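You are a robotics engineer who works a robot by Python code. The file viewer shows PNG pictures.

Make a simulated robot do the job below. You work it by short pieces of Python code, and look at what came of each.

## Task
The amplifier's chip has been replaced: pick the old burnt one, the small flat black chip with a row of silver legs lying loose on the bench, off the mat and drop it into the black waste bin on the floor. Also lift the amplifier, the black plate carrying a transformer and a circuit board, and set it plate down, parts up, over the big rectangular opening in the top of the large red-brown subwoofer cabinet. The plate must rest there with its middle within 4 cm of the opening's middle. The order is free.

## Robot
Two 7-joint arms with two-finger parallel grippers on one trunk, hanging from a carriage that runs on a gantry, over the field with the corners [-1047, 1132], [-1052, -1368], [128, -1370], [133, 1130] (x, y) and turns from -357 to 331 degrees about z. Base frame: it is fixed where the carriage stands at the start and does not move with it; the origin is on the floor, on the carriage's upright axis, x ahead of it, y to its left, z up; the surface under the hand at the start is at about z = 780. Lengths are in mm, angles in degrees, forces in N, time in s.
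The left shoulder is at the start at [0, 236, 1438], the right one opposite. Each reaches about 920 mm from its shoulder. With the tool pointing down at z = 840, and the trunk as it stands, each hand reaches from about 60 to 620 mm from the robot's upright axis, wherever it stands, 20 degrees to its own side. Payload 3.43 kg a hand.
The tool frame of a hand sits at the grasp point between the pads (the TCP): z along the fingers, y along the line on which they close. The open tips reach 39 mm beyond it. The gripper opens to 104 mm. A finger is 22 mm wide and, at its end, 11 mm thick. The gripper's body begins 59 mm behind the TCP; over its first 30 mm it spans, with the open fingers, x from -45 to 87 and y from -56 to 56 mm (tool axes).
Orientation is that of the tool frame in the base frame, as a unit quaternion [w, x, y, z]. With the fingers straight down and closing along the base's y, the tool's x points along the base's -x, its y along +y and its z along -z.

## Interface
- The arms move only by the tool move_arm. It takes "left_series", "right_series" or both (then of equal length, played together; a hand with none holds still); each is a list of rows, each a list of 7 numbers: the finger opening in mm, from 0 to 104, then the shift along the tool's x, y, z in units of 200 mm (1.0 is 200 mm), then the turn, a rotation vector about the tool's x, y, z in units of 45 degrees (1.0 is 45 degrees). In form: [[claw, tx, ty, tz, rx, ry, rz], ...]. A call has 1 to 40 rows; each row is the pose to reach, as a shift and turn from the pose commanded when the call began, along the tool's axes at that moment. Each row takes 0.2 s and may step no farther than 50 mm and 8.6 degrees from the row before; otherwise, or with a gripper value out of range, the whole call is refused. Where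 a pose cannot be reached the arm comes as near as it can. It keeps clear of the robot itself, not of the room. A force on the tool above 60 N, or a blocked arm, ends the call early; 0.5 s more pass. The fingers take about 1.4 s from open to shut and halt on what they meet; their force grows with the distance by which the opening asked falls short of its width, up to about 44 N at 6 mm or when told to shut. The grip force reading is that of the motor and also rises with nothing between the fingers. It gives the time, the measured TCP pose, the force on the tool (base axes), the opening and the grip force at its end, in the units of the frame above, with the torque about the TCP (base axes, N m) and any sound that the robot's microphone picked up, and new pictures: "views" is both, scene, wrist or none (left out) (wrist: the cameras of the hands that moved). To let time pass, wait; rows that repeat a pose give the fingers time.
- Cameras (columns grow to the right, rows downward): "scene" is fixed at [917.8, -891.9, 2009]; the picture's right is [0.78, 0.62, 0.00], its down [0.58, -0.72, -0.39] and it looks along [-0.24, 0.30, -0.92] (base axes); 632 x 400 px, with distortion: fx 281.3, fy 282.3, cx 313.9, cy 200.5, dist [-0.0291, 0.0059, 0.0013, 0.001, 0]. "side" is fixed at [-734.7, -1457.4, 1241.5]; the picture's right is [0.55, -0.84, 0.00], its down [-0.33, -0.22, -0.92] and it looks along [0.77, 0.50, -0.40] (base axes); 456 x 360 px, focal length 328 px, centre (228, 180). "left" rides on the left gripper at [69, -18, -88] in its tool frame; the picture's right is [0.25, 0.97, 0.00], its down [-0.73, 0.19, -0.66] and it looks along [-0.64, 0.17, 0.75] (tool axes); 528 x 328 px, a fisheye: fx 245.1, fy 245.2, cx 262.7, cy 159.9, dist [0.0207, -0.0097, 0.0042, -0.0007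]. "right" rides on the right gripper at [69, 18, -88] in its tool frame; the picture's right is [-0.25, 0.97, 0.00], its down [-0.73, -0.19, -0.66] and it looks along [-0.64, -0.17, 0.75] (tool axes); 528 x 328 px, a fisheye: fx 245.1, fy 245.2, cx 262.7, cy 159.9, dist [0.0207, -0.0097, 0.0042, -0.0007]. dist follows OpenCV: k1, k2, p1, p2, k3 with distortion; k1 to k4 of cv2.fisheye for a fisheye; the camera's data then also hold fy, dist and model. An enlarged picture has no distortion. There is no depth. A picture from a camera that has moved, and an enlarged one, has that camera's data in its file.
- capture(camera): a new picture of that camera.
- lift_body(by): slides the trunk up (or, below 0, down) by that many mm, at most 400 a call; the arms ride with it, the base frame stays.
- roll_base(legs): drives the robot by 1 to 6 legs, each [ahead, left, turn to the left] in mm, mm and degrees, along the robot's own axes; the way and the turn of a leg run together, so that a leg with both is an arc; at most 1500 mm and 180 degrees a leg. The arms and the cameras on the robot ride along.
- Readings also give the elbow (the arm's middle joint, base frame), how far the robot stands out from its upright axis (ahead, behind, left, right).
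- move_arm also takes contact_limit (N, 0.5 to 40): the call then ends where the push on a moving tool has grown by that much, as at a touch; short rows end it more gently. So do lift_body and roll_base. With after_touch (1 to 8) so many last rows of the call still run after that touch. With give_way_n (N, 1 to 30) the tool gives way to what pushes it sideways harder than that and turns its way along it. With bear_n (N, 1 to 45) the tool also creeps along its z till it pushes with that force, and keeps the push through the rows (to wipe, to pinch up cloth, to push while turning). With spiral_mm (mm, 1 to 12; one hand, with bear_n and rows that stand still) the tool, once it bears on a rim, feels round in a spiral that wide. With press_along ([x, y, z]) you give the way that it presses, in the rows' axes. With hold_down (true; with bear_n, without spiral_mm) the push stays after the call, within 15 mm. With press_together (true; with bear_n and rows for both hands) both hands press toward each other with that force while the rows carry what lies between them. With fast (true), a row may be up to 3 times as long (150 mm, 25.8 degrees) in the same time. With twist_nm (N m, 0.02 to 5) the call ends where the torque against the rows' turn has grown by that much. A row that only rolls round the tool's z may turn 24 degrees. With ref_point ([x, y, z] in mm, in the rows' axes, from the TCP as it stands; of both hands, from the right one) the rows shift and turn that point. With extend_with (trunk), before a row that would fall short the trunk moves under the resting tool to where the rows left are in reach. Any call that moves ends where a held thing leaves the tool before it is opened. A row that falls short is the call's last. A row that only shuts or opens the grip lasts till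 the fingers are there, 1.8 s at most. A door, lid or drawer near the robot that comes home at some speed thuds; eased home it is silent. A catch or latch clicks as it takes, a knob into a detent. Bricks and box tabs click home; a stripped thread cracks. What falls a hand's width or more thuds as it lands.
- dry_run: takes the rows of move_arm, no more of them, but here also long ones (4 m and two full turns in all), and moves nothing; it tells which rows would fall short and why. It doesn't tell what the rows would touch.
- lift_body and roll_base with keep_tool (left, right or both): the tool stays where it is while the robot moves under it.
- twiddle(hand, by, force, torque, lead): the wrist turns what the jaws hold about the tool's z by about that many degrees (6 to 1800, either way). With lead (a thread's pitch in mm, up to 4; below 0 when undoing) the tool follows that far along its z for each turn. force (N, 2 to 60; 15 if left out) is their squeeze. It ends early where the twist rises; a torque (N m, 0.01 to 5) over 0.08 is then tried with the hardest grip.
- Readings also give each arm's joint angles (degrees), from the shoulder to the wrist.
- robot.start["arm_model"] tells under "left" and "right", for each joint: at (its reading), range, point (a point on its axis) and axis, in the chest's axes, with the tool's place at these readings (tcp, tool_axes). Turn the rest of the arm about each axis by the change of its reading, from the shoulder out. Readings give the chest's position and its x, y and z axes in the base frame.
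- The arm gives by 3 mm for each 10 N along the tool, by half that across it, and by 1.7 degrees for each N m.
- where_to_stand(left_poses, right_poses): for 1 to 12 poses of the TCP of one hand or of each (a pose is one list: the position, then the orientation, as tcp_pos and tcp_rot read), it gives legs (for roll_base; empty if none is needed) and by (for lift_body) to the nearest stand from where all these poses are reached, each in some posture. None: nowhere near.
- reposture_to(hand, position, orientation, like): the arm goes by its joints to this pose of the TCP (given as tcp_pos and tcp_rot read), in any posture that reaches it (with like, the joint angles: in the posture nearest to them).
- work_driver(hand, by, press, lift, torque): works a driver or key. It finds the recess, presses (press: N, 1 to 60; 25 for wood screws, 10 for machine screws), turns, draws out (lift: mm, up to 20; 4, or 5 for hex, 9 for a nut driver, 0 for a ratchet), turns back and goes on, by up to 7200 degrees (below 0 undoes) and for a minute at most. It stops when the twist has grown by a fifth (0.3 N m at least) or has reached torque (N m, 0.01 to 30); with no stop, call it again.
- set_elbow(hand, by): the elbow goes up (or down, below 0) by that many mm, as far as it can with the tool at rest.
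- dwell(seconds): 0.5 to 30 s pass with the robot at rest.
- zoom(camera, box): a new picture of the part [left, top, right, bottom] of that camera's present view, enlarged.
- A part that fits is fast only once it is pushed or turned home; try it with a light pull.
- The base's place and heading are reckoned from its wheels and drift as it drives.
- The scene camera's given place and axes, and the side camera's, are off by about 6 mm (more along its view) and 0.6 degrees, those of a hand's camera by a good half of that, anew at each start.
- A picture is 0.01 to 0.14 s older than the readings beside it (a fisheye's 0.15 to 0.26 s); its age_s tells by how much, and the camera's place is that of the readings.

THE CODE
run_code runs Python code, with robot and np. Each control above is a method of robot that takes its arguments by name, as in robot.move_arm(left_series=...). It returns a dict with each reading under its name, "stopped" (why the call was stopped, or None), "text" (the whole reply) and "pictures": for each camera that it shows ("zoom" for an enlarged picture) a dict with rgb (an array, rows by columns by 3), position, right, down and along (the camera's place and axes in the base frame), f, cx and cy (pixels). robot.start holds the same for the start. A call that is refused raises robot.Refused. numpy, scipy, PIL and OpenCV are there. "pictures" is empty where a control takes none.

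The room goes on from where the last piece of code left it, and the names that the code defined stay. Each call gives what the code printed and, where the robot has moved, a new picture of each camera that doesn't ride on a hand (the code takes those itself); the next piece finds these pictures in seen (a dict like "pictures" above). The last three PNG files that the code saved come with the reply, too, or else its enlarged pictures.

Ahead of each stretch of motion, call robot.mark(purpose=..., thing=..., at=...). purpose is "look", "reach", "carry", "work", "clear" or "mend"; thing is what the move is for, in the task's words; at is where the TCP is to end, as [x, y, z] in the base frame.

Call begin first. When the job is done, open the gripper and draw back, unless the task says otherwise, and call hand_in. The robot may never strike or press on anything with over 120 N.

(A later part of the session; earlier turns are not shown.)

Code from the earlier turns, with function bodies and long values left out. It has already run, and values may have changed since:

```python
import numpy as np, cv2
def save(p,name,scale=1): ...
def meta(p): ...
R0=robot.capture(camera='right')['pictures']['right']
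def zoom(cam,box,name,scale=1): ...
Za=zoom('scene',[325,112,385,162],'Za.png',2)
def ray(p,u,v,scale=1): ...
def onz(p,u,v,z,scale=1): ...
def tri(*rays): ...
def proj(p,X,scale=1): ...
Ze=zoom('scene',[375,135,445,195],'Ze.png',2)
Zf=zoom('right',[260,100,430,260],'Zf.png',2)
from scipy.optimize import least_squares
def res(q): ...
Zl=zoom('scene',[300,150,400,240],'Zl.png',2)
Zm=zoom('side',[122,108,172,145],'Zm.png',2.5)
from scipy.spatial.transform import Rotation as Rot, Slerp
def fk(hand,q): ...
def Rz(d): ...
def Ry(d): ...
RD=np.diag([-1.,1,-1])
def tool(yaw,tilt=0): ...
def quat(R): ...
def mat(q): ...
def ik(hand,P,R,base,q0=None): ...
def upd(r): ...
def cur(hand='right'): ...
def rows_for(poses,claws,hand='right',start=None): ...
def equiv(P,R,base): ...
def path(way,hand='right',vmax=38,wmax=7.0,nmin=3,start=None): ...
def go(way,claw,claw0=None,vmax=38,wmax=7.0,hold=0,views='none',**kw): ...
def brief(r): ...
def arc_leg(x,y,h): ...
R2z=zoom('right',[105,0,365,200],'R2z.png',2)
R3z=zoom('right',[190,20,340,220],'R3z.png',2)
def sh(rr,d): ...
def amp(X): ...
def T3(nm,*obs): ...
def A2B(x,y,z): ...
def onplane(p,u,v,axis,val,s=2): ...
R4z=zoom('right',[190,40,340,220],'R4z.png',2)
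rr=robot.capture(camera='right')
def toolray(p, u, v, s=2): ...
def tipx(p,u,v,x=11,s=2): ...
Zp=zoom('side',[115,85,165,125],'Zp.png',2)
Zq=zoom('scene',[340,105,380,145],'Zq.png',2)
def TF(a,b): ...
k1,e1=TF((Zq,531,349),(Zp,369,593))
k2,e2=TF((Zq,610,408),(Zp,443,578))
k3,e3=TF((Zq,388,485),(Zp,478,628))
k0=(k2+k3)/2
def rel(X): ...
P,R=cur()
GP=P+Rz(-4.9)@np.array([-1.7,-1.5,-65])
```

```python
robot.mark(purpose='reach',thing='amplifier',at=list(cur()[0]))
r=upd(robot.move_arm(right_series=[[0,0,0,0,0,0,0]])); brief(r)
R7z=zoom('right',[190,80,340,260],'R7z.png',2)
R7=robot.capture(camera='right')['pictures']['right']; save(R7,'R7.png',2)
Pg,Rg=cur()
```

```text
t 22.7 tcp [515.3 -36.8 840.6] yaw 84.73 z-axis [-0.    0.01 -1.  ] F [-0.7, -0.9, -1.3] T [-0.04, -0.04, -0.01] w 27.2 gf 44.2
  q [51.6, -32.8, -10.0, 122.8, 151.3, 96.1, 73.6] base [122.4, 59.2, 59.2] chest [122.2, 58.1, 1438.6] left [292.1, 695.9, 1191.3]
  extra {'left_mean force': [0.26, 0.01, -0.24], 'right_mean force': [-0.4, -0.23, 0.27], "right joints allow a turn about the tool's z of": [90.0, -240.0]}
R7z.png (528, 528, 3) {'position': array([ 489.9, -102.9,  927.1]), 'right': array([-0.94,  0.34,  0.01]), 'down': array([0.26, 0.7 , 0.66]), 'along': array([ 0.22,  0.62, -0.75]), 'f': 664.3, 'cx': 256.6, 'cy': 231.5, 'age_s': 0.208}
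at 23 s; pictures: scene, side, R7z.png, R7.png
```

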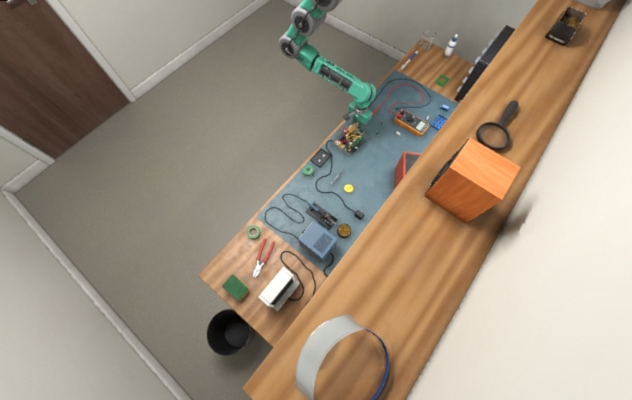

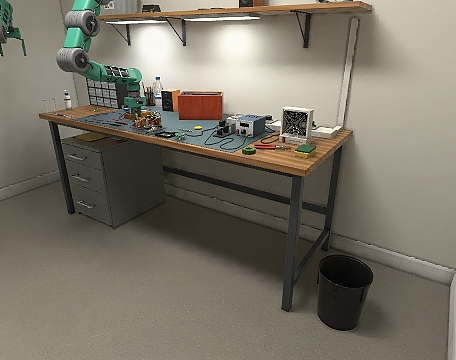

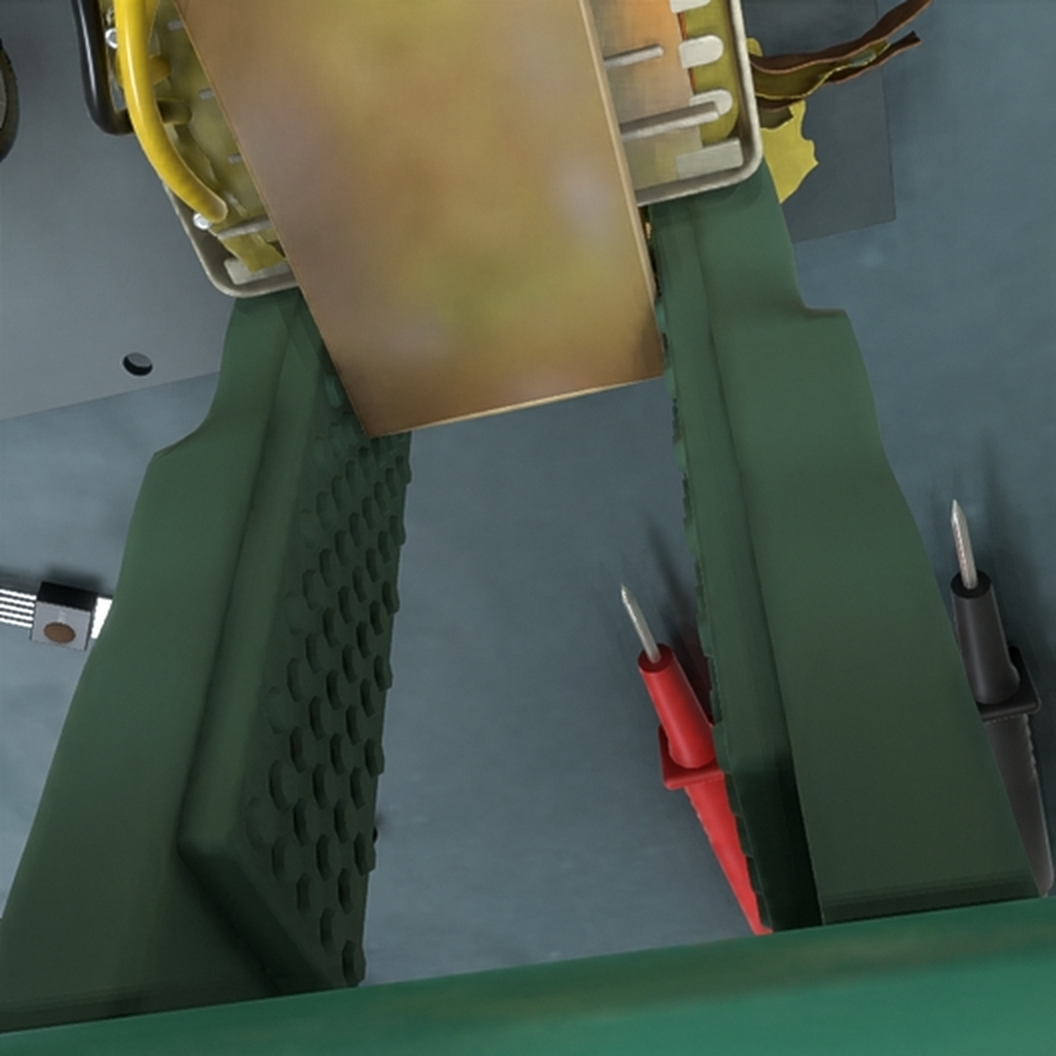

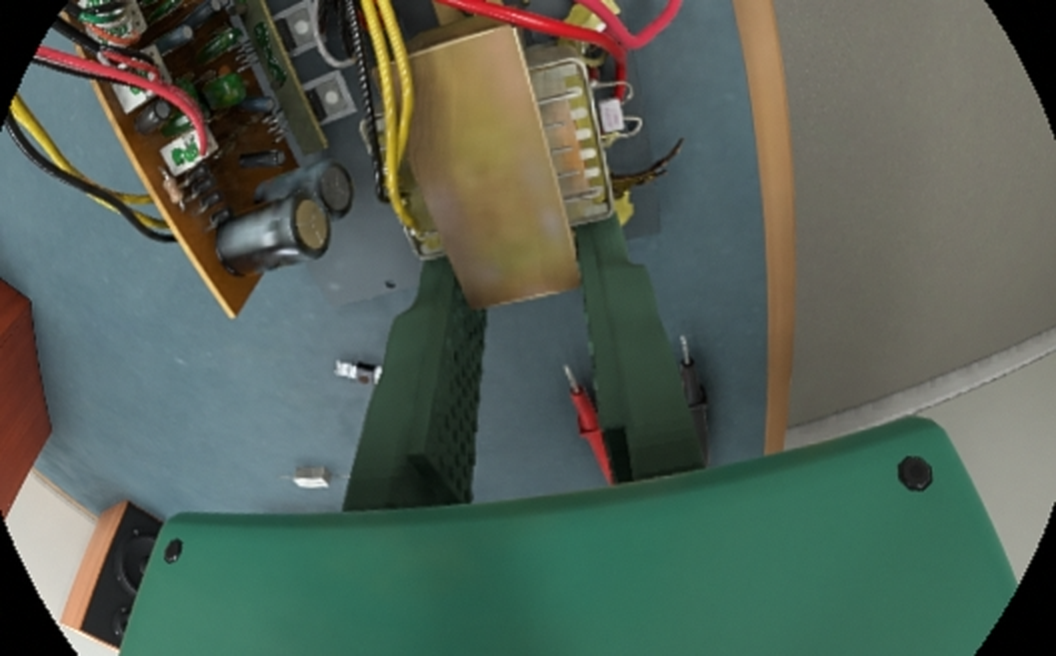

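```python
robot.mark(purpose='carry',thing='amplifier',at=list(Pg+[0,0,30]))
r=go([(Pg+[0,0,30],Rg)],0,vmax=8,hold=2)
R8z=zoom('right',[190,80,340,260],'R8z.png',2)
Zt=zoom('side',[120,96,186,146],'Zt.png',2)
Zu=zoom('scene',[300,115,385,200],'Zu.png',2)
```

```text
rows 8 stopped None
t 25.2 tcp [514.7 -37.1 870.8] yaw 84.73 z-axis [-0.01  0.01 -1.  ] F [1.1, -0.2, -8.2] T [0.48, 0.11, 0.0] w 27.2 gf 44.0
  q [52.2, -34.9, -8.2, 127.2, 149.0, 101.6, 70.7] base [122.5, 59.2, 59.2] chest [122.1, 58.3, 1438.6] left [292.0, 696.1, 1191.4]
  extra {'left_mean force': [0.21, 0.08, 0.24], 'right_mean force': [-0.17, -0.2, -7.56], "right joints allow a turn about the tool's z of": [100.0, -240.0]}
R8z.png (528, 528, 3) {'position': array([ 491.3, -105.1,  959.7]), 'right': array([-0.94,  0.34,  0.01]), 'down': array([0.26, 0.7 , 0.66]), 'along': array([ 0.22,  0.62, -0.75]), 'f': 664.3, 'cx': 256.6, 'cy': 231.5, 'age_s': 0.223}
Zt.png (360, 456, 3) {'position': array([ -734.7, -1457.4,  1241.5]), 'right': array([ 0.55, -0.84,  0.  ]), 'down': array([-0.33, -0.22, -0.92]), 'along': array([ 0.77,  0.5 , -0.4 ]), 'f': 2266.4, 'cx': 746.2, 'cy': 587.6, 'age_s': 0.108}
Zu.png (396, 632, 3) {'position': array([ 917.8, -891.9, 2009. ]), 'right': array([0.78, 0.62, 0.  ]), 'down': array([ 0.58, -0.72, -0.39]), 'along': array([-0.24,  0.3 , -0.92]), 'f': 1307.1, 'cx': 182.4, 'cy': 398.0, 'age_s': 0.124}
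at 25 s; pictures: scene, side, R8z.png, Zt.png, Zu.png
```

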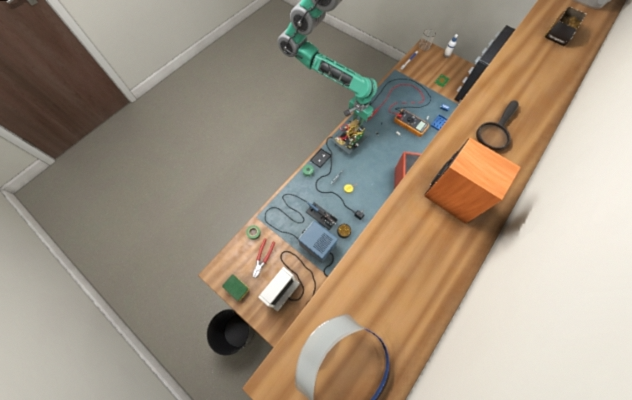

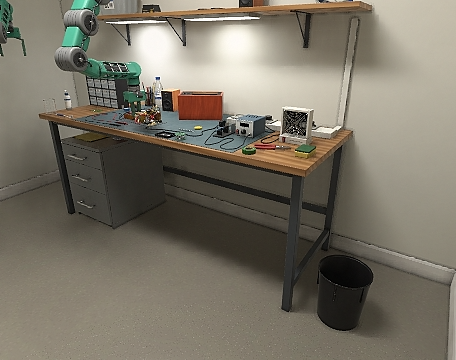

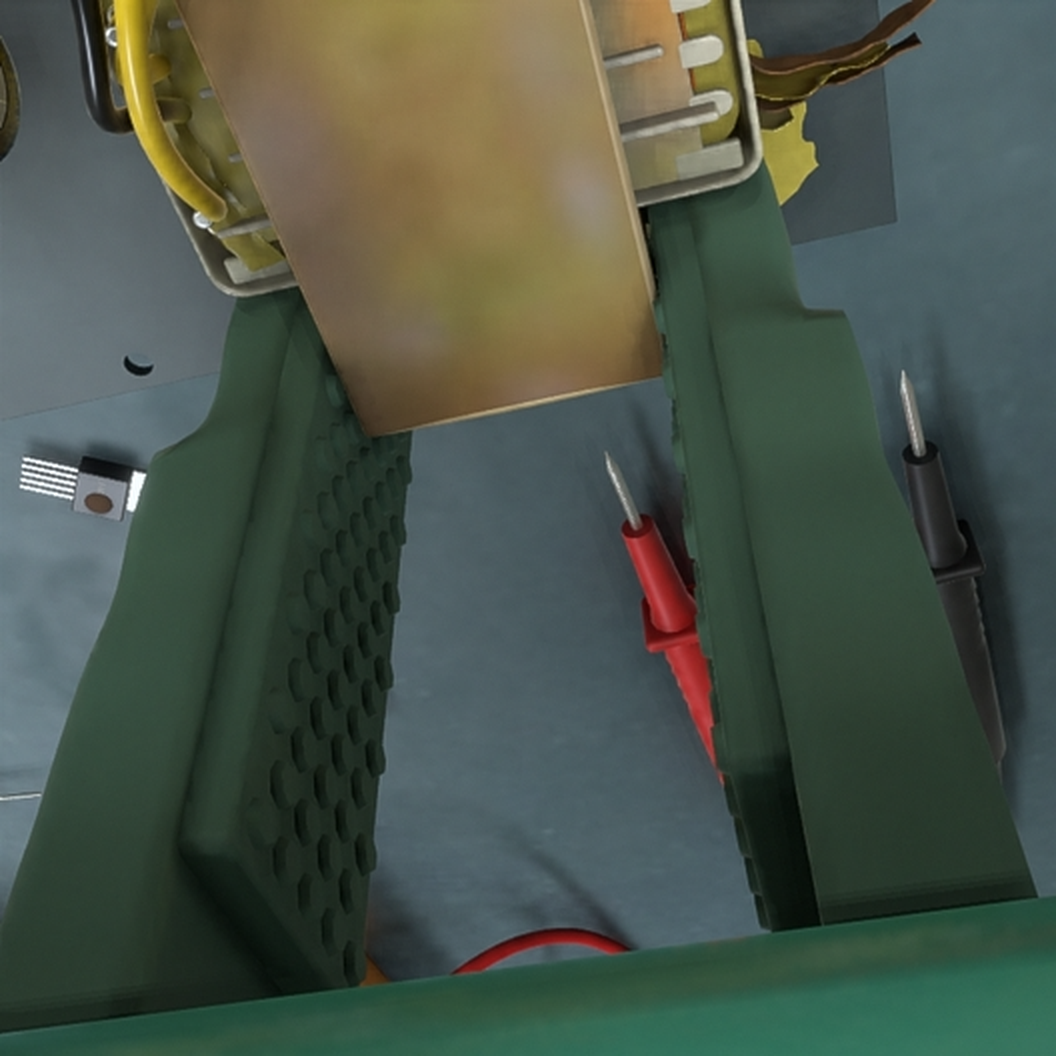

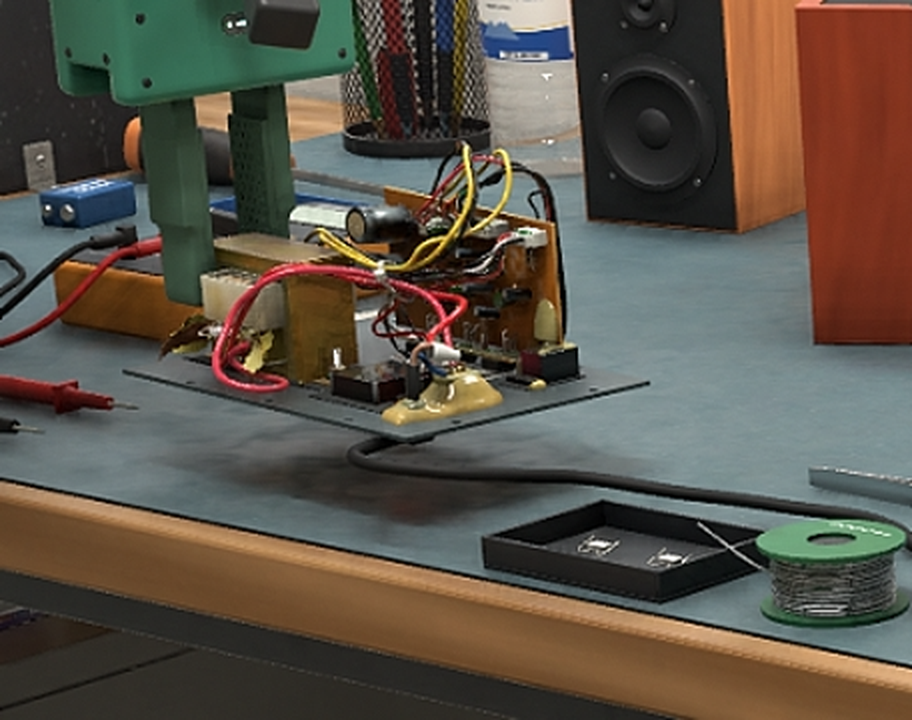

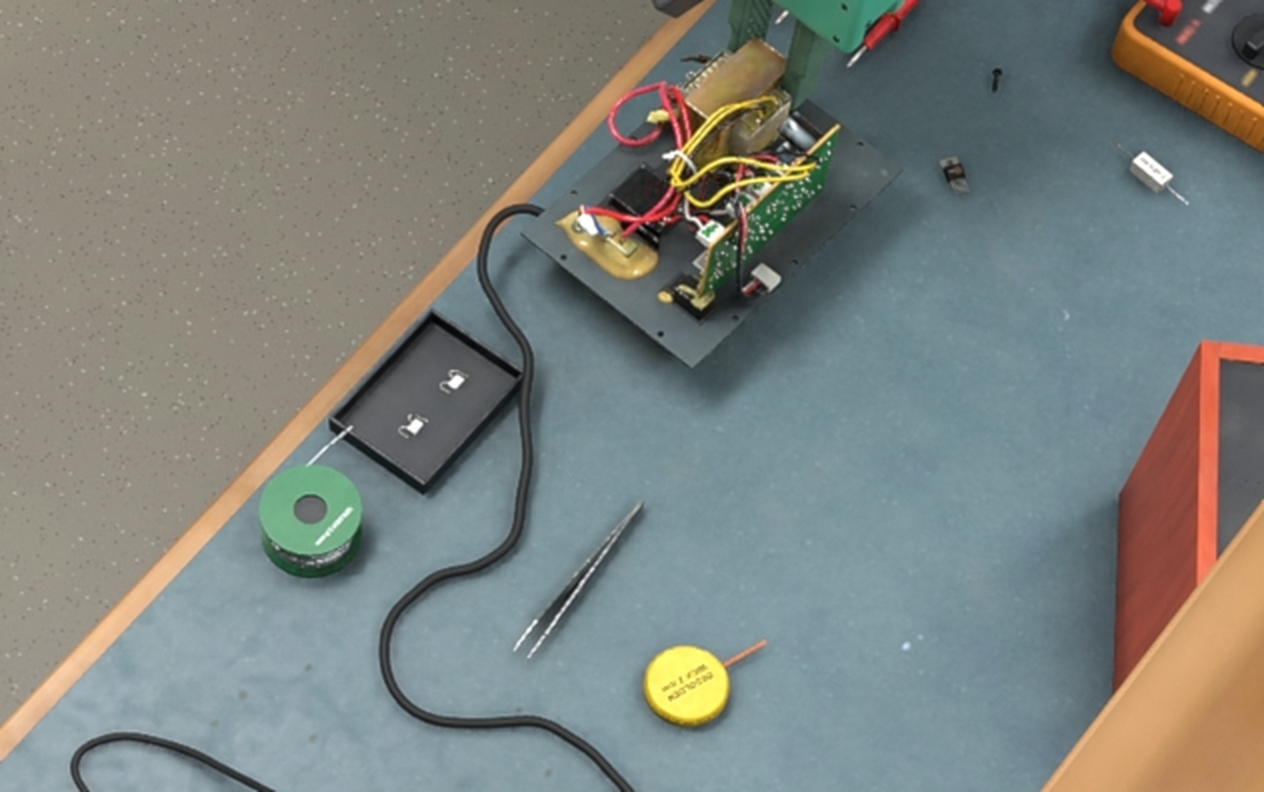

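```python
way=[((520,-60,960),tool(87)),((550,-130,1070),tool(92)),((610,-195,1130),tool(99)),((730,-225,1135),tool(110)),((840,-180,1060),tool(119)),((905,-135,1020),tool(121)),((905,-135,978),tool(121))]
print(robot.dry_run(right_series=rows_for(way,0))['text'])
robot.mark(purpose='carry',thing='amplifier',at=[905,-135,980])
r=go(way[:2],0,vmax=24)
Zv=zoom('side',[115,70,255,160],'Zv.png',2)
Zw=zoom('scene',[290,125,400,230],'Zw.png',2)
R9z=zoom('right',[190,80,340,260],'R9z.png',1)
```

```text
every row is in reach
rows 11 stopped None
t 27.9 tcp [ 548.9 -129.2 1070.4] yaw 92.35 z-axis [ 0.  0. -1.] F [0.1, -0.5, -7.2] T [0.48, 0.15, 0.01] w 26.9 gf 43.8
  q [75.7, -44.2, 27.8, 131.5, 115.4, 153.3, 6.5] base [122.5, 59.2, 59.2] chest [120.1, 58.3, 1441.3] left [291.9, 696.3, 1191.5]
  extra {"right joints allow a turn about the tool's z of": [170.0, -190.0]}
Zv.png (360, 456, 3) {'position': array([ -734.7, -1457.4,  1241.5]), 'right': array([ 0.55, -0.84,  0.  ]), 'down': array([-0.33, -0.22, -0.92]), 'along': array([ 0.77,  0.5 , -0.4 ]), 'f': 1068.5, 'cx': 368.1, 'cy': 391.7, 'age_s': 0.116}
Zw.png (396, 632, 3) {'position': array([ 917.8, -891.9, 2009. ]), 'right': array([0.78, 0.62, 0.  ]), 'down': array([ 0.58, -0.72, -0.39]), 'along': array([-0.24,  0.3 , -0.92]), 'f': 1059.5, 'cx': 198.4, 'cy': 284.9, 'age_s': 0.132}
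R9z.png (528, 528, 3) {'position': array([ 532.4, -198.6, 1157.8]), 'right': array([-0.98,  0.21, -0.  ]), 'down': array([0.16, 0.74, 0.66]), 'along': array([ 0.14,  0.64, -0.75]), 'f': 664.3, 'cx': 256.6, 'cy': 231.5, 'age_s': 0.231}
at 28 s; pictures: scene, side, Zv.png, Zw.png, R9z.png
```

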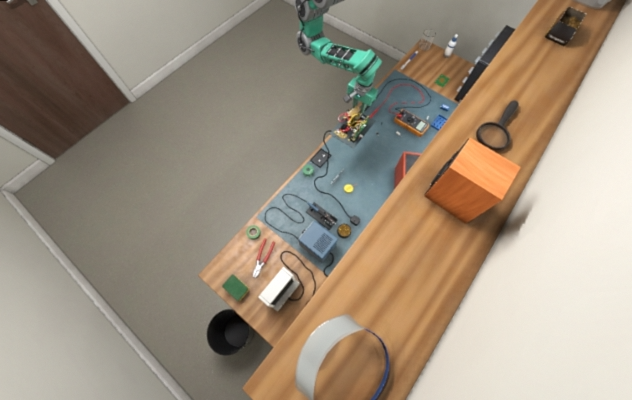

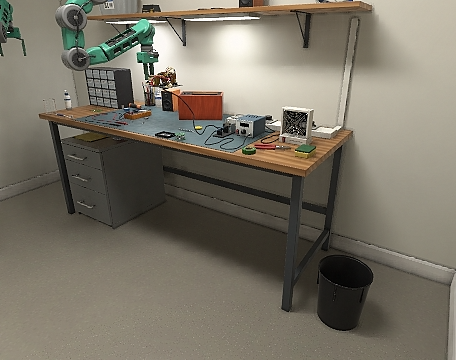

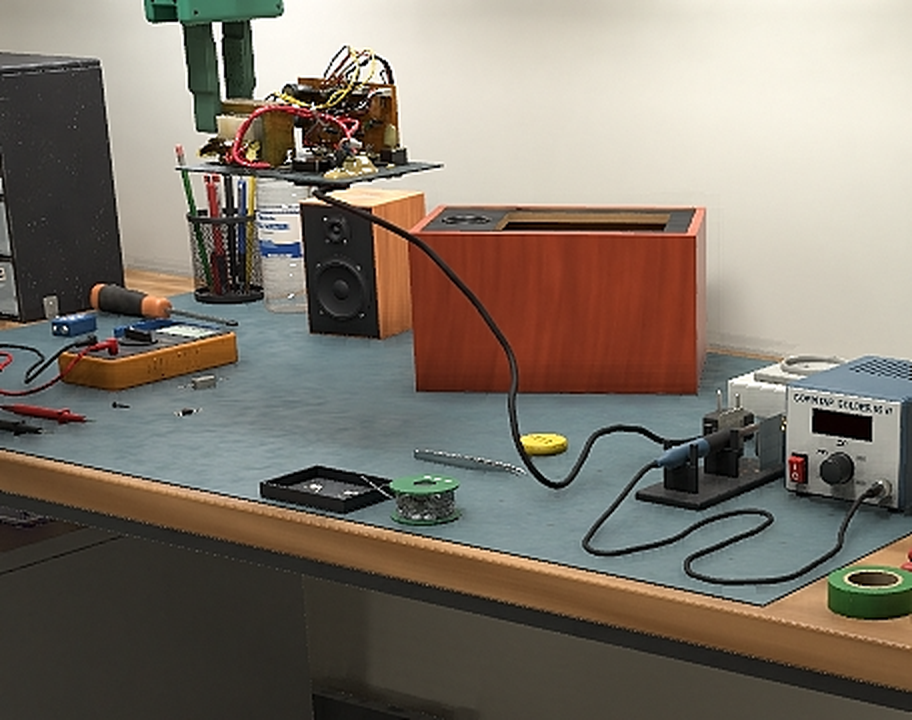

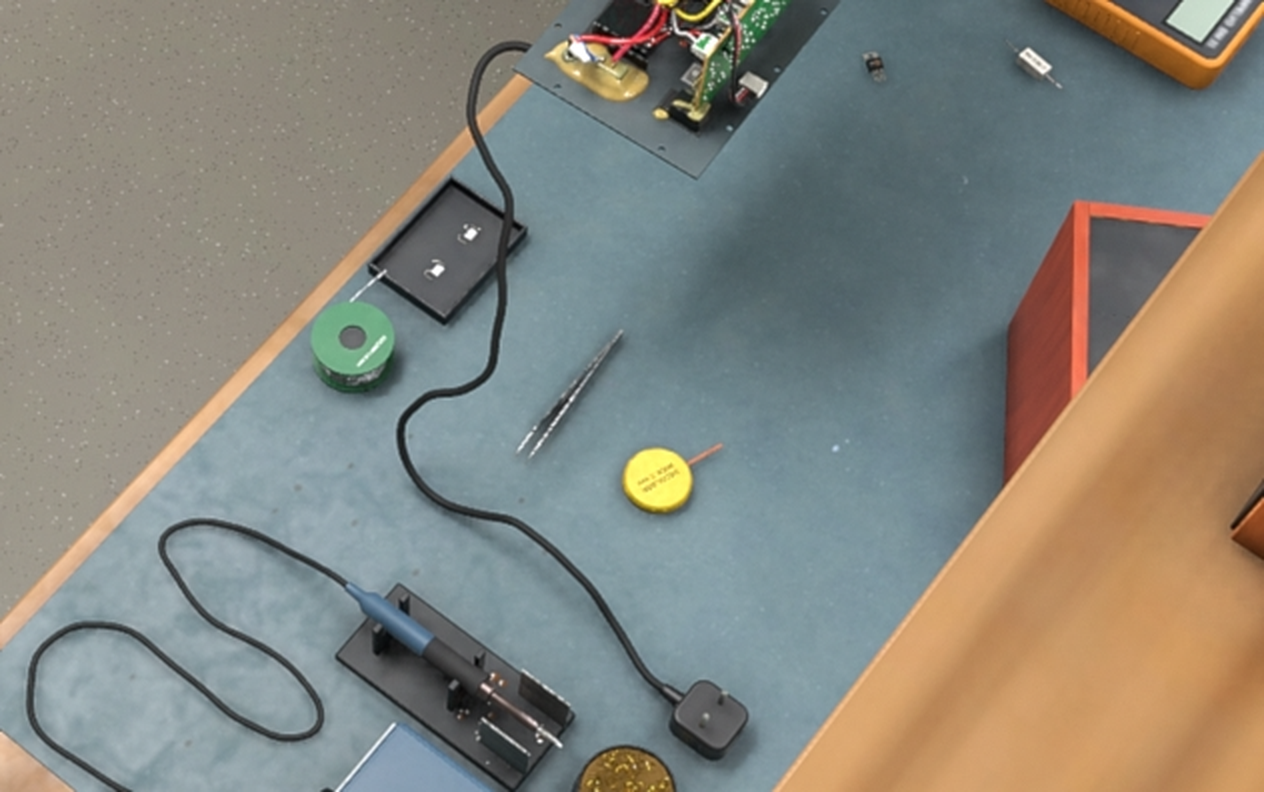

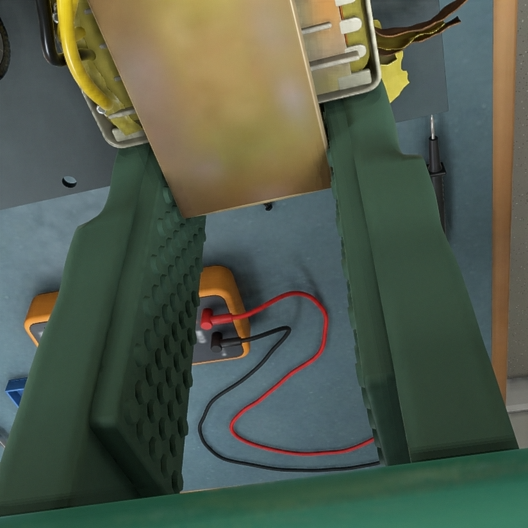

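```python
print('plug',tri(ray(Zw,724,690,2),ray(Zv,718,391,2)),onz(Zw,712,715,797,2),'pot',onz(Zl,583,705,805,2))
print('power strip',[onz(R0,u,v,812,2) for u,v in [(498,322),(519,388),(350,348)]])
way=[((610,-150,1135),tool(97)),((690,-165,1160),tool(103))]
print(robot.dry_run(right_series=rows_for(way,0))['text'])
r=go(way,0,vmax=24)
Zv=zoom('side',[130,60,270,160],'Zv.png',2)
Zw=zoom('scene',[290,125,410,240],'Zw.png',2)
R10=robot.capture(camera='right')['pictures']['right']; save(R10,'R10.png',2)
```

```text
plug (array([ 803.68, -437.14,  817.13]), [1.1180274118448303, 1.1180274118449567]) [ 805.89 -448.15  797.  ] pot [ 795.86 -521.63  805.  ]
power strip [array([ 873.26, -384.93,  812.  ]), array([ 989.49, -391.64,  812.  ]), array([ 867.86, -578.1 ,  812.  ])]
every row is in reach
rows 9 stopped None
t 30.9 tcp [ 689.6 -164.3 1162. ] yaw 102.59 z-axis [-0. -0. -1.] F [-1.2, -0.5, -8.6] T [0.46, 0.25, -0.02] w 26.9 gf 44.5
  q [74.7, -42.4, 86.8, 73.9, 104.2, 165.3, -13.9] base [122.5, 59.2, 59.2] chest [122.0, 58.7, 1438.1] left [291.6, 695.4, 1190.8]
  extra {"right joints allow a turn about the tool's z of": [180.0, -160.0]}
Zv.png (360, 456, 3) {'position': array([ -734.7, -1457.4,  1241.5]), 'right': array([ 0.55, -0.84,  0.  ]), 'down': array([-0.33, -0.22, -0.92]), 'along': array([ 0.77,  0.5 , -0.4 ]), 'f': 1068.5, 'cx': 319.2, 'cy': 408.0, 'age_s': 0.104}
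Zw.png (396, 632, 3) {'position': array([ 917.8, -891.9, 2009. ]), 'right': array([0.78, 0.62, 0.  ]), 'down': array([ 0.58, -0.72, -0.39]), 'along': array([-0.24,  0.3 , -0.92]), 'f': 967.5, 'cx': 191.1, 'cy': 260.2, 'age_s': 0.12}
at 31 s; pictures: scene, side, Zv.png, Zw.png, R10.png
```

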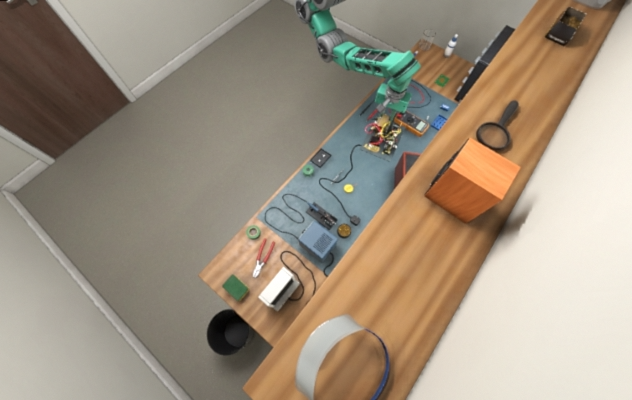

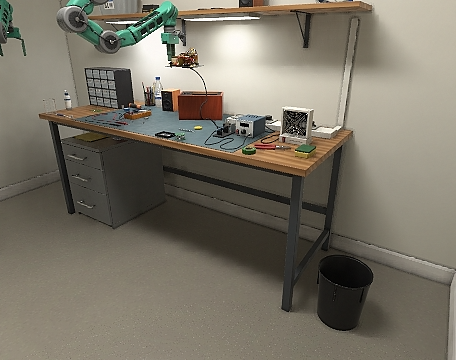

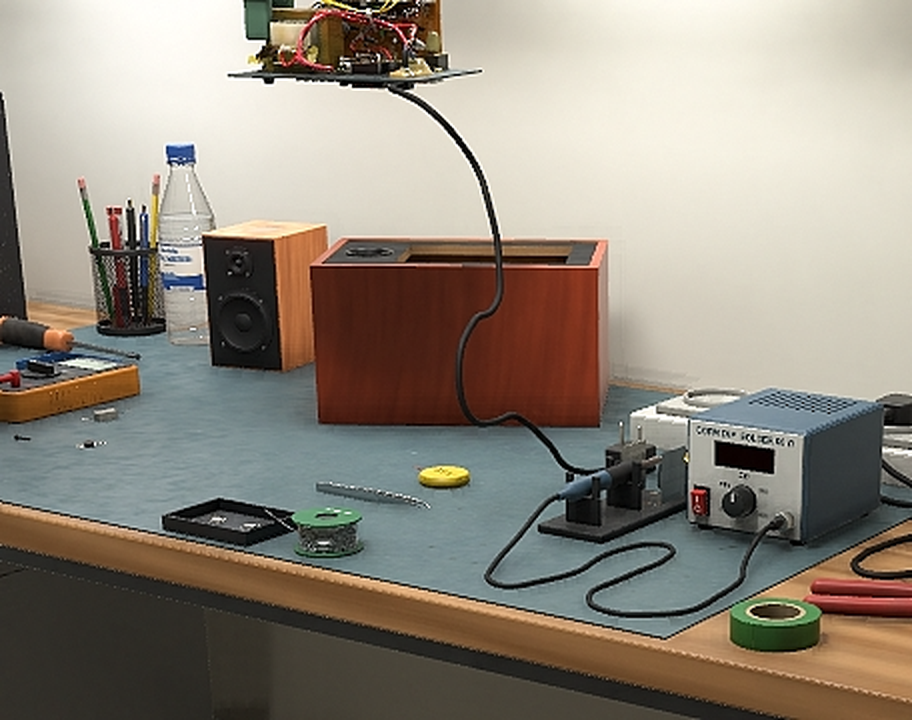

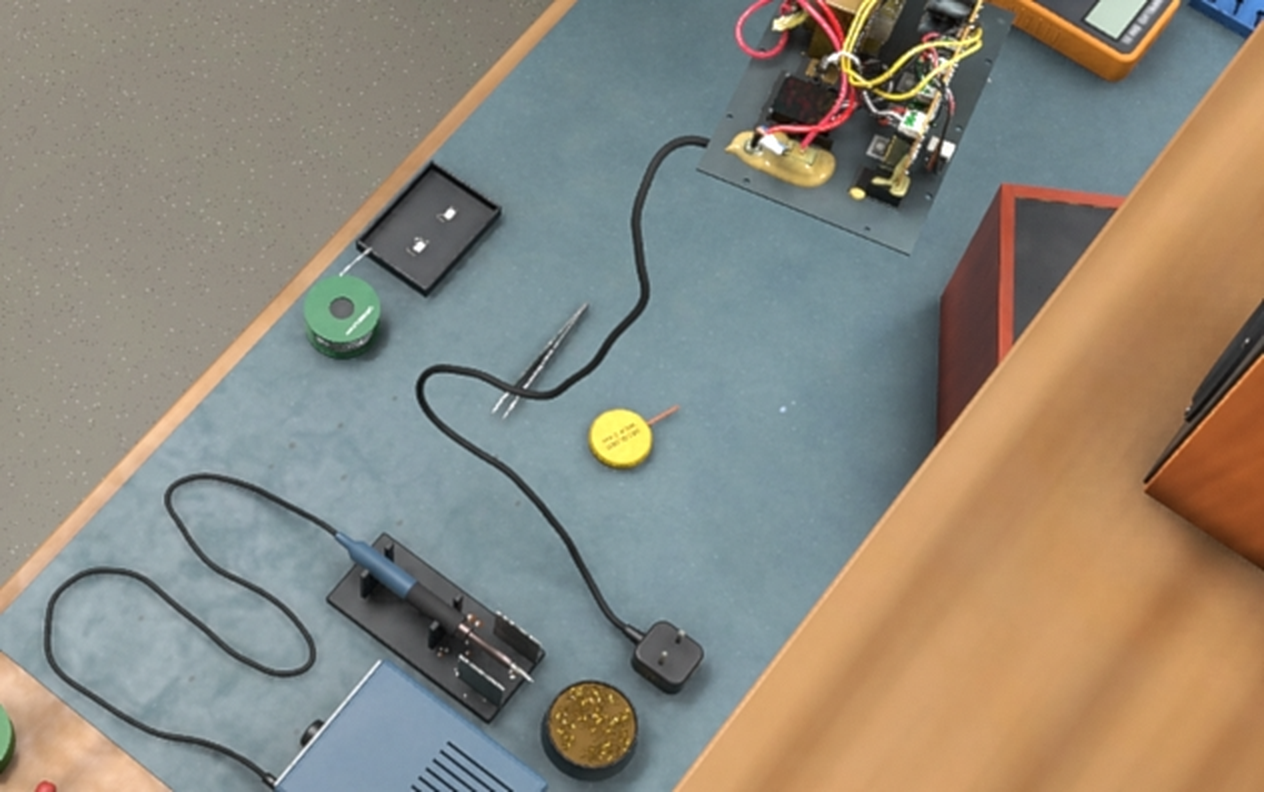

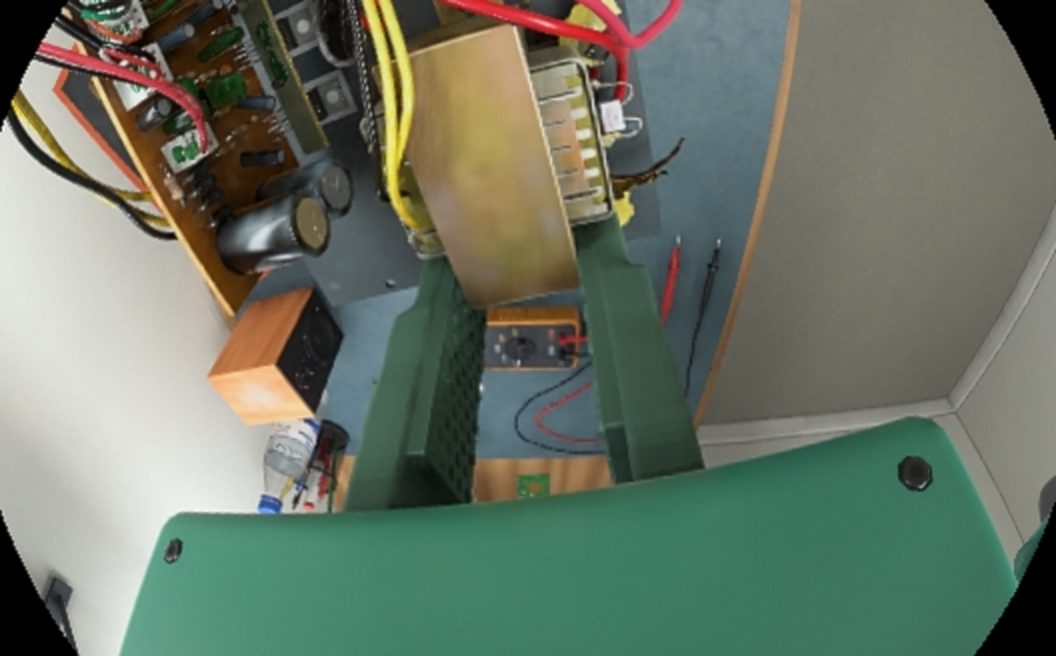

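```python
Zx=zoom('side',[172,84,228,124],'Zx.png',2.5)
Zy=zoom('side',[160,42,210,80],'Zy.png',2.5)
Zz=zoom('scene',[350,110,420,170],'Zz.png',2)
```

```text
Zx.png (360, 456, 3) {'position': array([ -734.7, -1457.4,  1241.5]), 'right': array([ 0.55, -0.84,  0.  ]), 'down': array([-0.33, -0.22, -0.92]), 'along': array([ 0.77,  0.5 , -0.4 ]), 'f': 2671.2, 'cx': 456.0, 'cy': 798.9, 'age_s': 0.104}
Zy.png (360, 456, 3) {'position': array([ -734.7, -1457.4,  1241.5]), 'right': array([ 0.55, -0.84,  0.  ]), 'down': array([-0.33, -0.22, -0.92]), 'along': array([ 0.77,  0.5 , -0.4 ]), 'f': 2991.7, 'cx': 620.2, 'cy': 1265.3, 'age_s': 0.104}
Zz.png (396, 632, 3) {'position': array([ 917.8, -891.9, 2009. ]), 'right': array([0.78, 0.62, 0.  ]), 'down': array([ 0.58, -0.72, -0.39]), 'along': array([-0.24,  0.3 , -0.92]), 'f': 1840.9, 'cx': -151.6, 'cy': 594.7, 'age_s': 0.12}
at 31 s; pictures: Zx.png, Zy.png, Zz.png
```

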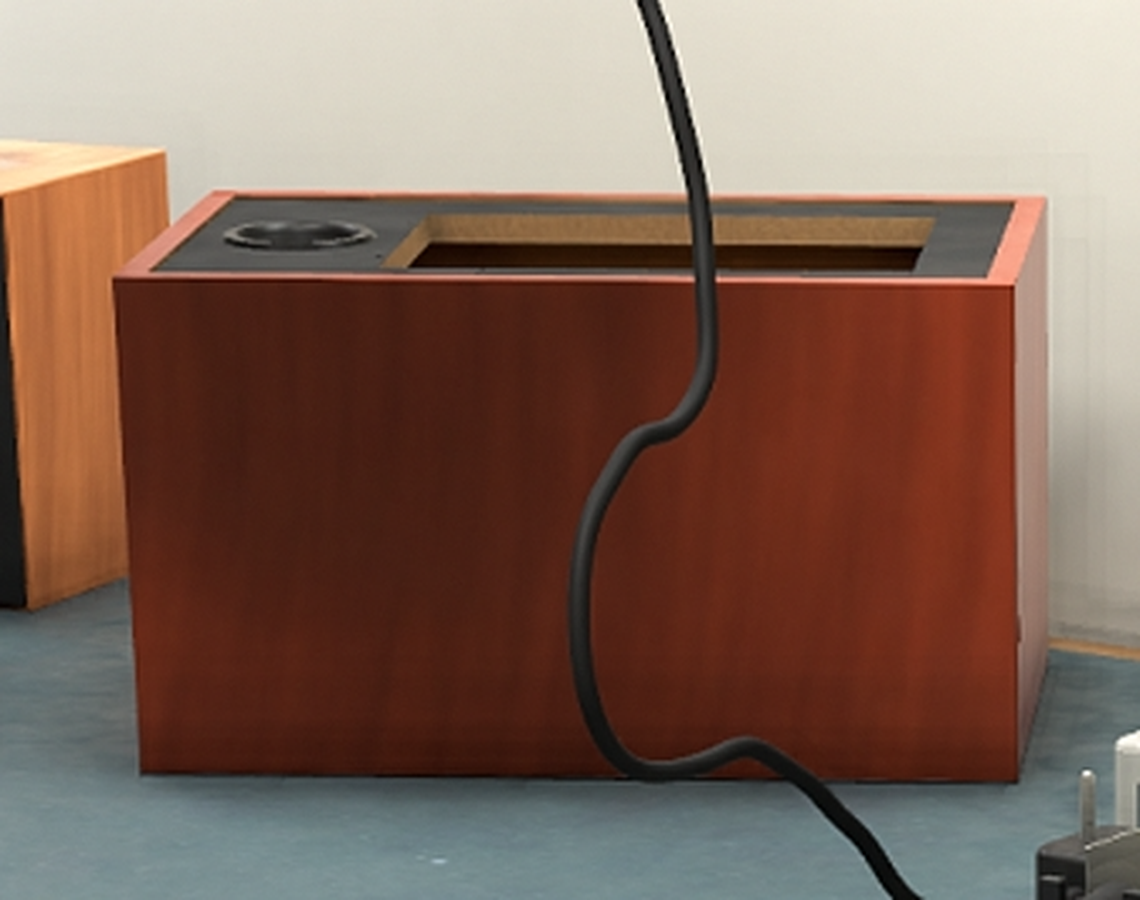

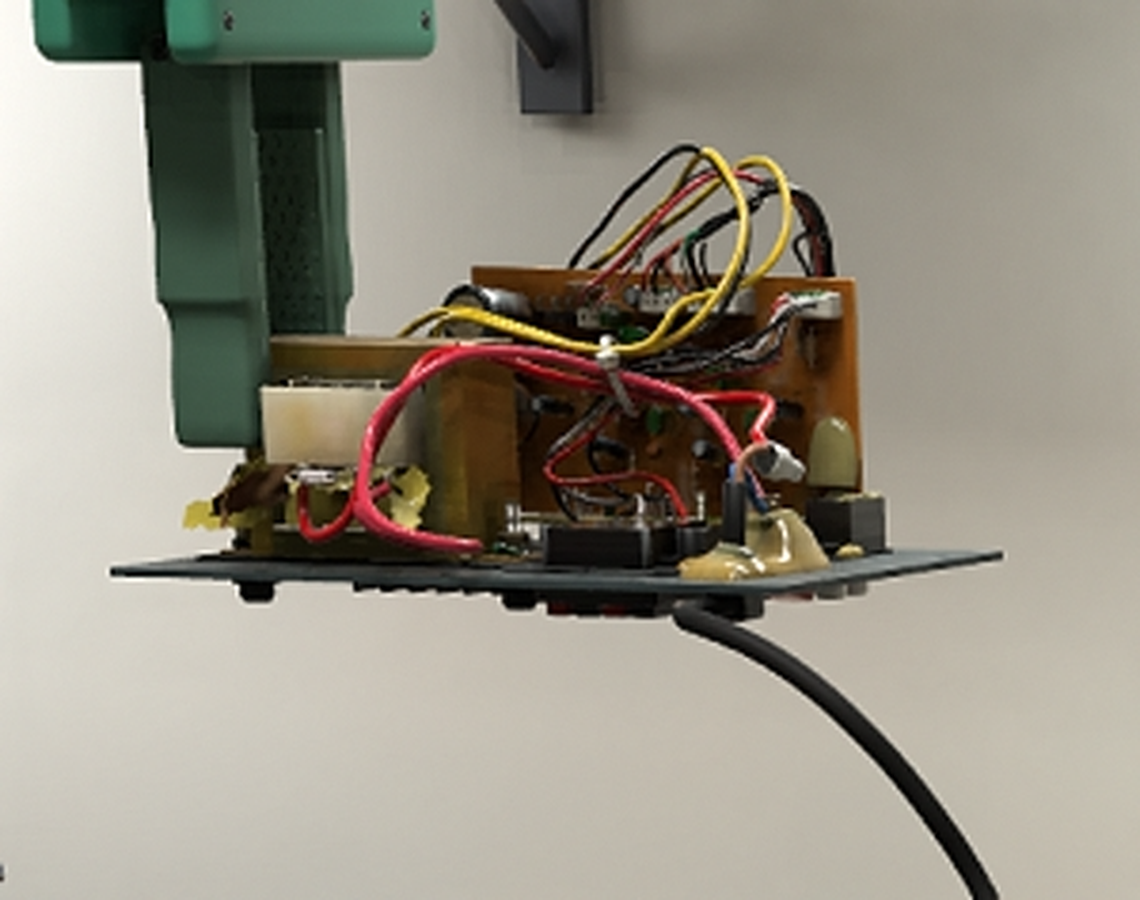

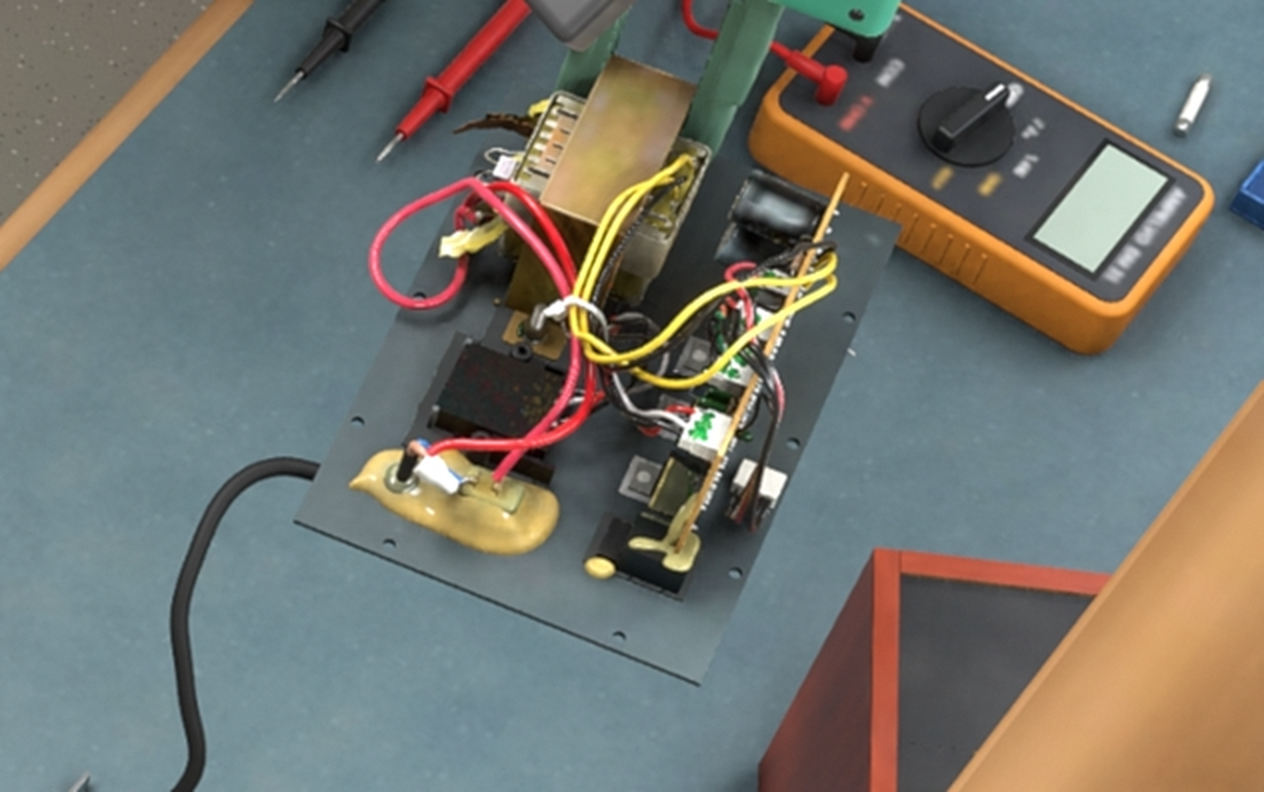

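```python
# cabinet model: origin near-left top corner, u along the long side (to the right), v to the back
def cabpt(q,u,v,z):
    a=np.radians(q[2]); return np.array([q[0]+u*np.cos(a)-v*np.sin(a),q[1]+u*np.sin(a)+v*np.cos(a),z])
def camoff(p,d):
    c=dict(p); Rr=Rot.from_rotvec(np.radians(d[3:])).as_matrix()
    c['position']=np.array(p['position'])+d[:3]
    for k in ('right','down','along'): c[k]=Rr@np.array(p[k])
    return c
def resc(q):
    x,y,a,L,W,zt,zb,zp,u0,u1,v0,v1=q[:12]; H=camoff(Zf,q[12:18])
    ob=[(Zx,2.5,(0,0,zt),(113,278)),(Zx,2.5,(L,0,zt),(1014,285)),(Zx,2.5,(L,W,zt),(1046,197)),(Zx,2.5,(0,W,zt),(214,190)),(Zx,2.5,(0,0,zb),(141,772)),(Zx,2.5,(L,0,zb),(1018,780)),
        (Zx,2.5,(u0,v1,zp),(427,214)),(Zx,2.5,(u1,v1,zp),(935,219)),(Zx,2.5,(u1,v0,zp),(913,271)),(Zx,2.5,(u0,v0,zp),(383,267)),
        (Ze,2,(0,0,zt),(546,222)),(Ze,2,(0,0,zb),(430,437)),(Zz,2,(0,0,zt),(875,548)),
        (H,2,(L,0,zt),(117,676)),(H,2,(L,0,zb),(98,433)),(H,2,(u0,v1,zp),(729,616)),(H,2,(u1,v1,zp),(384,777)),(H,2,(u1,v0,zp),(233,673)),(H,2,(u0,v0,zp),(589,476))]
    r=[]
    for p,s,X,uv in ob: r+=list(proj(p,cabpt(q,*X),s)[0]-uv)
    def line(p,s,A,B,uv):
        a_,b_=proj(p,[cabpt(q,*A),cabpt(q,*B)],s); d=b_-a_; d/=np.linalg.norm(d); w=np.array(uv)-a_; return d[0]*w[1]-d[1]*w[0]
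    r+=[line(Ze,2,(0,0,zt),(L,0,zt),(540,565)),line(Ze,2,(0,0,zt),(0,W,zt),(782,247)),line(Zz,2,(0,0,zt),(L,0,zt),(870,790)),line(Zz,2,(0,0,zt),(0,W,zt),(1111,574)),line(Ze,2,(0,0,zb),(L,0,zb),(421,715)),
        line(H,2,(0,0,zt),(L,0,zt),(628,377)),line(H,2,(0,W,zt),(L,W,zt),(826,633)),line(H,2,(0,W,zt),(L,W,zt),(463,795)),line(H,2,(L,0,zt),(L,W,zt),(332,811)),line(H,2,(0,0,zb),(L,0,zb),(493,151))]
    r+=list(q[12:15]/4)+list(q[15:18]/0.6)
    return r
s=least_squares(resc,[799,-93,-58.5,272,165,923,775,922,78,242,25,138,0,0,0,0,0,0]); qc=s.x; print(qc,np.round(s.fun,1))
OC=cabpt(qc,(qc[8]+qc[9])/2,(qc[10]+qc[11])/2,qc[7]); print('opening centre',OC,'size',qc[9]-qc[8],qc[11]-qc[10])
# plate in the air
def resp(q,ob):
    Rp=Rot.from_euler('zyx',q[3:6],degrees=True).as_matrix(); r=[]
    for p,s,(sx,sy),uv in ob: r+=list(proj(p,q[:3]+Rp@np.array([sx*q[6]/2,sy*q[7]/2,0]),s)[0]-uv)
    return r+[(q[6]-123)*1,(q[7]-176)*1]
ob=[(Zz,2,(-1,-1),(294,520)),(Zz,2,(1,-1),(699,683)),(Zz,2,(1,1),(903,226)),(Zy,2.5,(-1,1),(110,569)),(Zy,2.5,(1,-1),(1003,552)),(Zy,2.5,(-1,-1),(808,586))]
s=least_squares(resp,[720,-220,1105,13,0,0,123,176],args=(ob,)); print(s.x,np.round(s.fun,1)); qp=s.x
P,R=cur(); print('plate in tool',R.T@(qp[:3]-P))
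ob0=[(Za,2,(-1,-1),(245,497)),(Za,2,(1,-1),(528,719)),(Za,2,(1,1),(877,392)),(Za,2,(-1,1),(596,180)),(Zm,2.5,(-1,1),(170,464)),(Zm,2.5,(1,-1),(1036,476)),(Zm,2.5,(-1,-1),(634,578))]
s=least_squares(resp,[531,-102,785,-5,0,0,123,176],args=(ob0,)); print(s.x,np.round(s.fun,1)); qp0=s.x
print('plate in tool at grasp',Rg.T@(qp0[:3]-Pg))
```

```text
[798.89 -92.62 -59.14 269.22 179.44 923.22 774.68 921.25  75.28 236.25
  35.22 144.05   1.86   2.47  -4.38  -0.06   0.53  -0.15] [-0.9  0.7  0.3 -0.6 -0.3 -2.4 -1.7 -0.2  0.6  0.7 -0.   0.4  2.8 -0.
  0.9 -2.  -1.2  0.6 -2.3  1.3 -0.9 -0.4  0.4 -1.6 -0.8  0.6 -0.1 -0.2
  1.3  0.5 -0.8 -0.7 -0.1 -0.7 -0.3  0.9  1.1  0.3 -0.2 -1.9  0.5 -1.9
  1.4 -0.3  0.4 -0.6 -0.9 -0.3  0.5  0.6 -1.1 -0.1  0.9 -0.2]
opening centre [ 955.73 -180.37  921.25] size 160.97270251215664 108.83375859775536
[ 724.75 -224.19 1104.23   13.44    0.23   -0.39  122.59  177.95] [  3.8  10.3   2.2   5.9  -6.8  -1.2  -0.5  -0.9   4.6  -3.2 -13.8  -2.3
  -0.4   2. ]
plate in tool [ 65.88 -21.36  57.99]
[ 530.88 -101.97  784.76   -5.26    0.25   -0.18  123.62  176.13] [-0.3 -4.3  0.2 -0.4  0.5 -1.5 -0.2 -0.8  1.6  0.9  0.6  0.9  1.9  0.9
  0.6  0.1]
plate in tool at grasp [ 63.85 -21.75  55.3 ]
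at 31 s; pictures: none, as the robot has not moved
```

```python
TP=np.array([904.0,-135.5,979.])
way=[((760,-157,1128),tool(110)),((825,-147,1075),tool(116))]
print(robot.dry_run(right_series=rows_for(way+[(TP+[0,0,40],tool(120.7)),(TP,tool(120.7))],0))['text'])
r=go(way,0,vmax=22)
Zv=zoom('side',[140,10,290,150],'Zv.png',2)
Zw=zoom('scene',[310,125,430,240],'Zw.png',2)
R11=robot.capture(camera='right')['pictures']['right']; save(R11,'R11.png',2)
```

```text
every row is in reach
rows 9 stopped None
t 33.1 tcp [ 824.5 -147.8 1071.5] yaw 116.24 z-axis [-0. -0. -1.] F [1.0, -0.3, -7.9] T [0.37, 0.37, -0.04] w 26.9 gf 44.0
  q [68.6, -4.9, 58.3, 53.6, 128.5, 136.4, 2.9] base [122.4, 59.2, 59.2] chest [120.4, 59.6, 1440.9] left [291.4, 695.4, 1190.7]
  extra {"right joints allow a turn about the tool's z of": [180.0, -180.0]}
Zv.png (360, 456, 3) {'position': array([ -734.7, -1457.4,  1241.5]), 'right': array([ 0.55, -0.84,  0.  ]), 'down': array([-0.33, -0.22, -0.92]), 'along': array([ 0.77,  0.5 , -0.4 ]), 'f': 843.5, 'cx': 261.4, 'cy': 437.1, 'age_s': 0.119}
Zw.png (396, 632, 3) {'position': array([ 917.8, -891.9, 2009. ]), 'right': array([0.78, 0.62, 0.  ]), 'down': array([ 0.58, -0.72, -0.39]), 'along': array([-0.24,  0.3 , -0.92]), 'f': 965.3, 'cx': 122.1, 'cy': 260.2, 'age_s': 0.134}
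at 33 s; pictures: scene, side, Zv.png, Zw.png, R11.png
```

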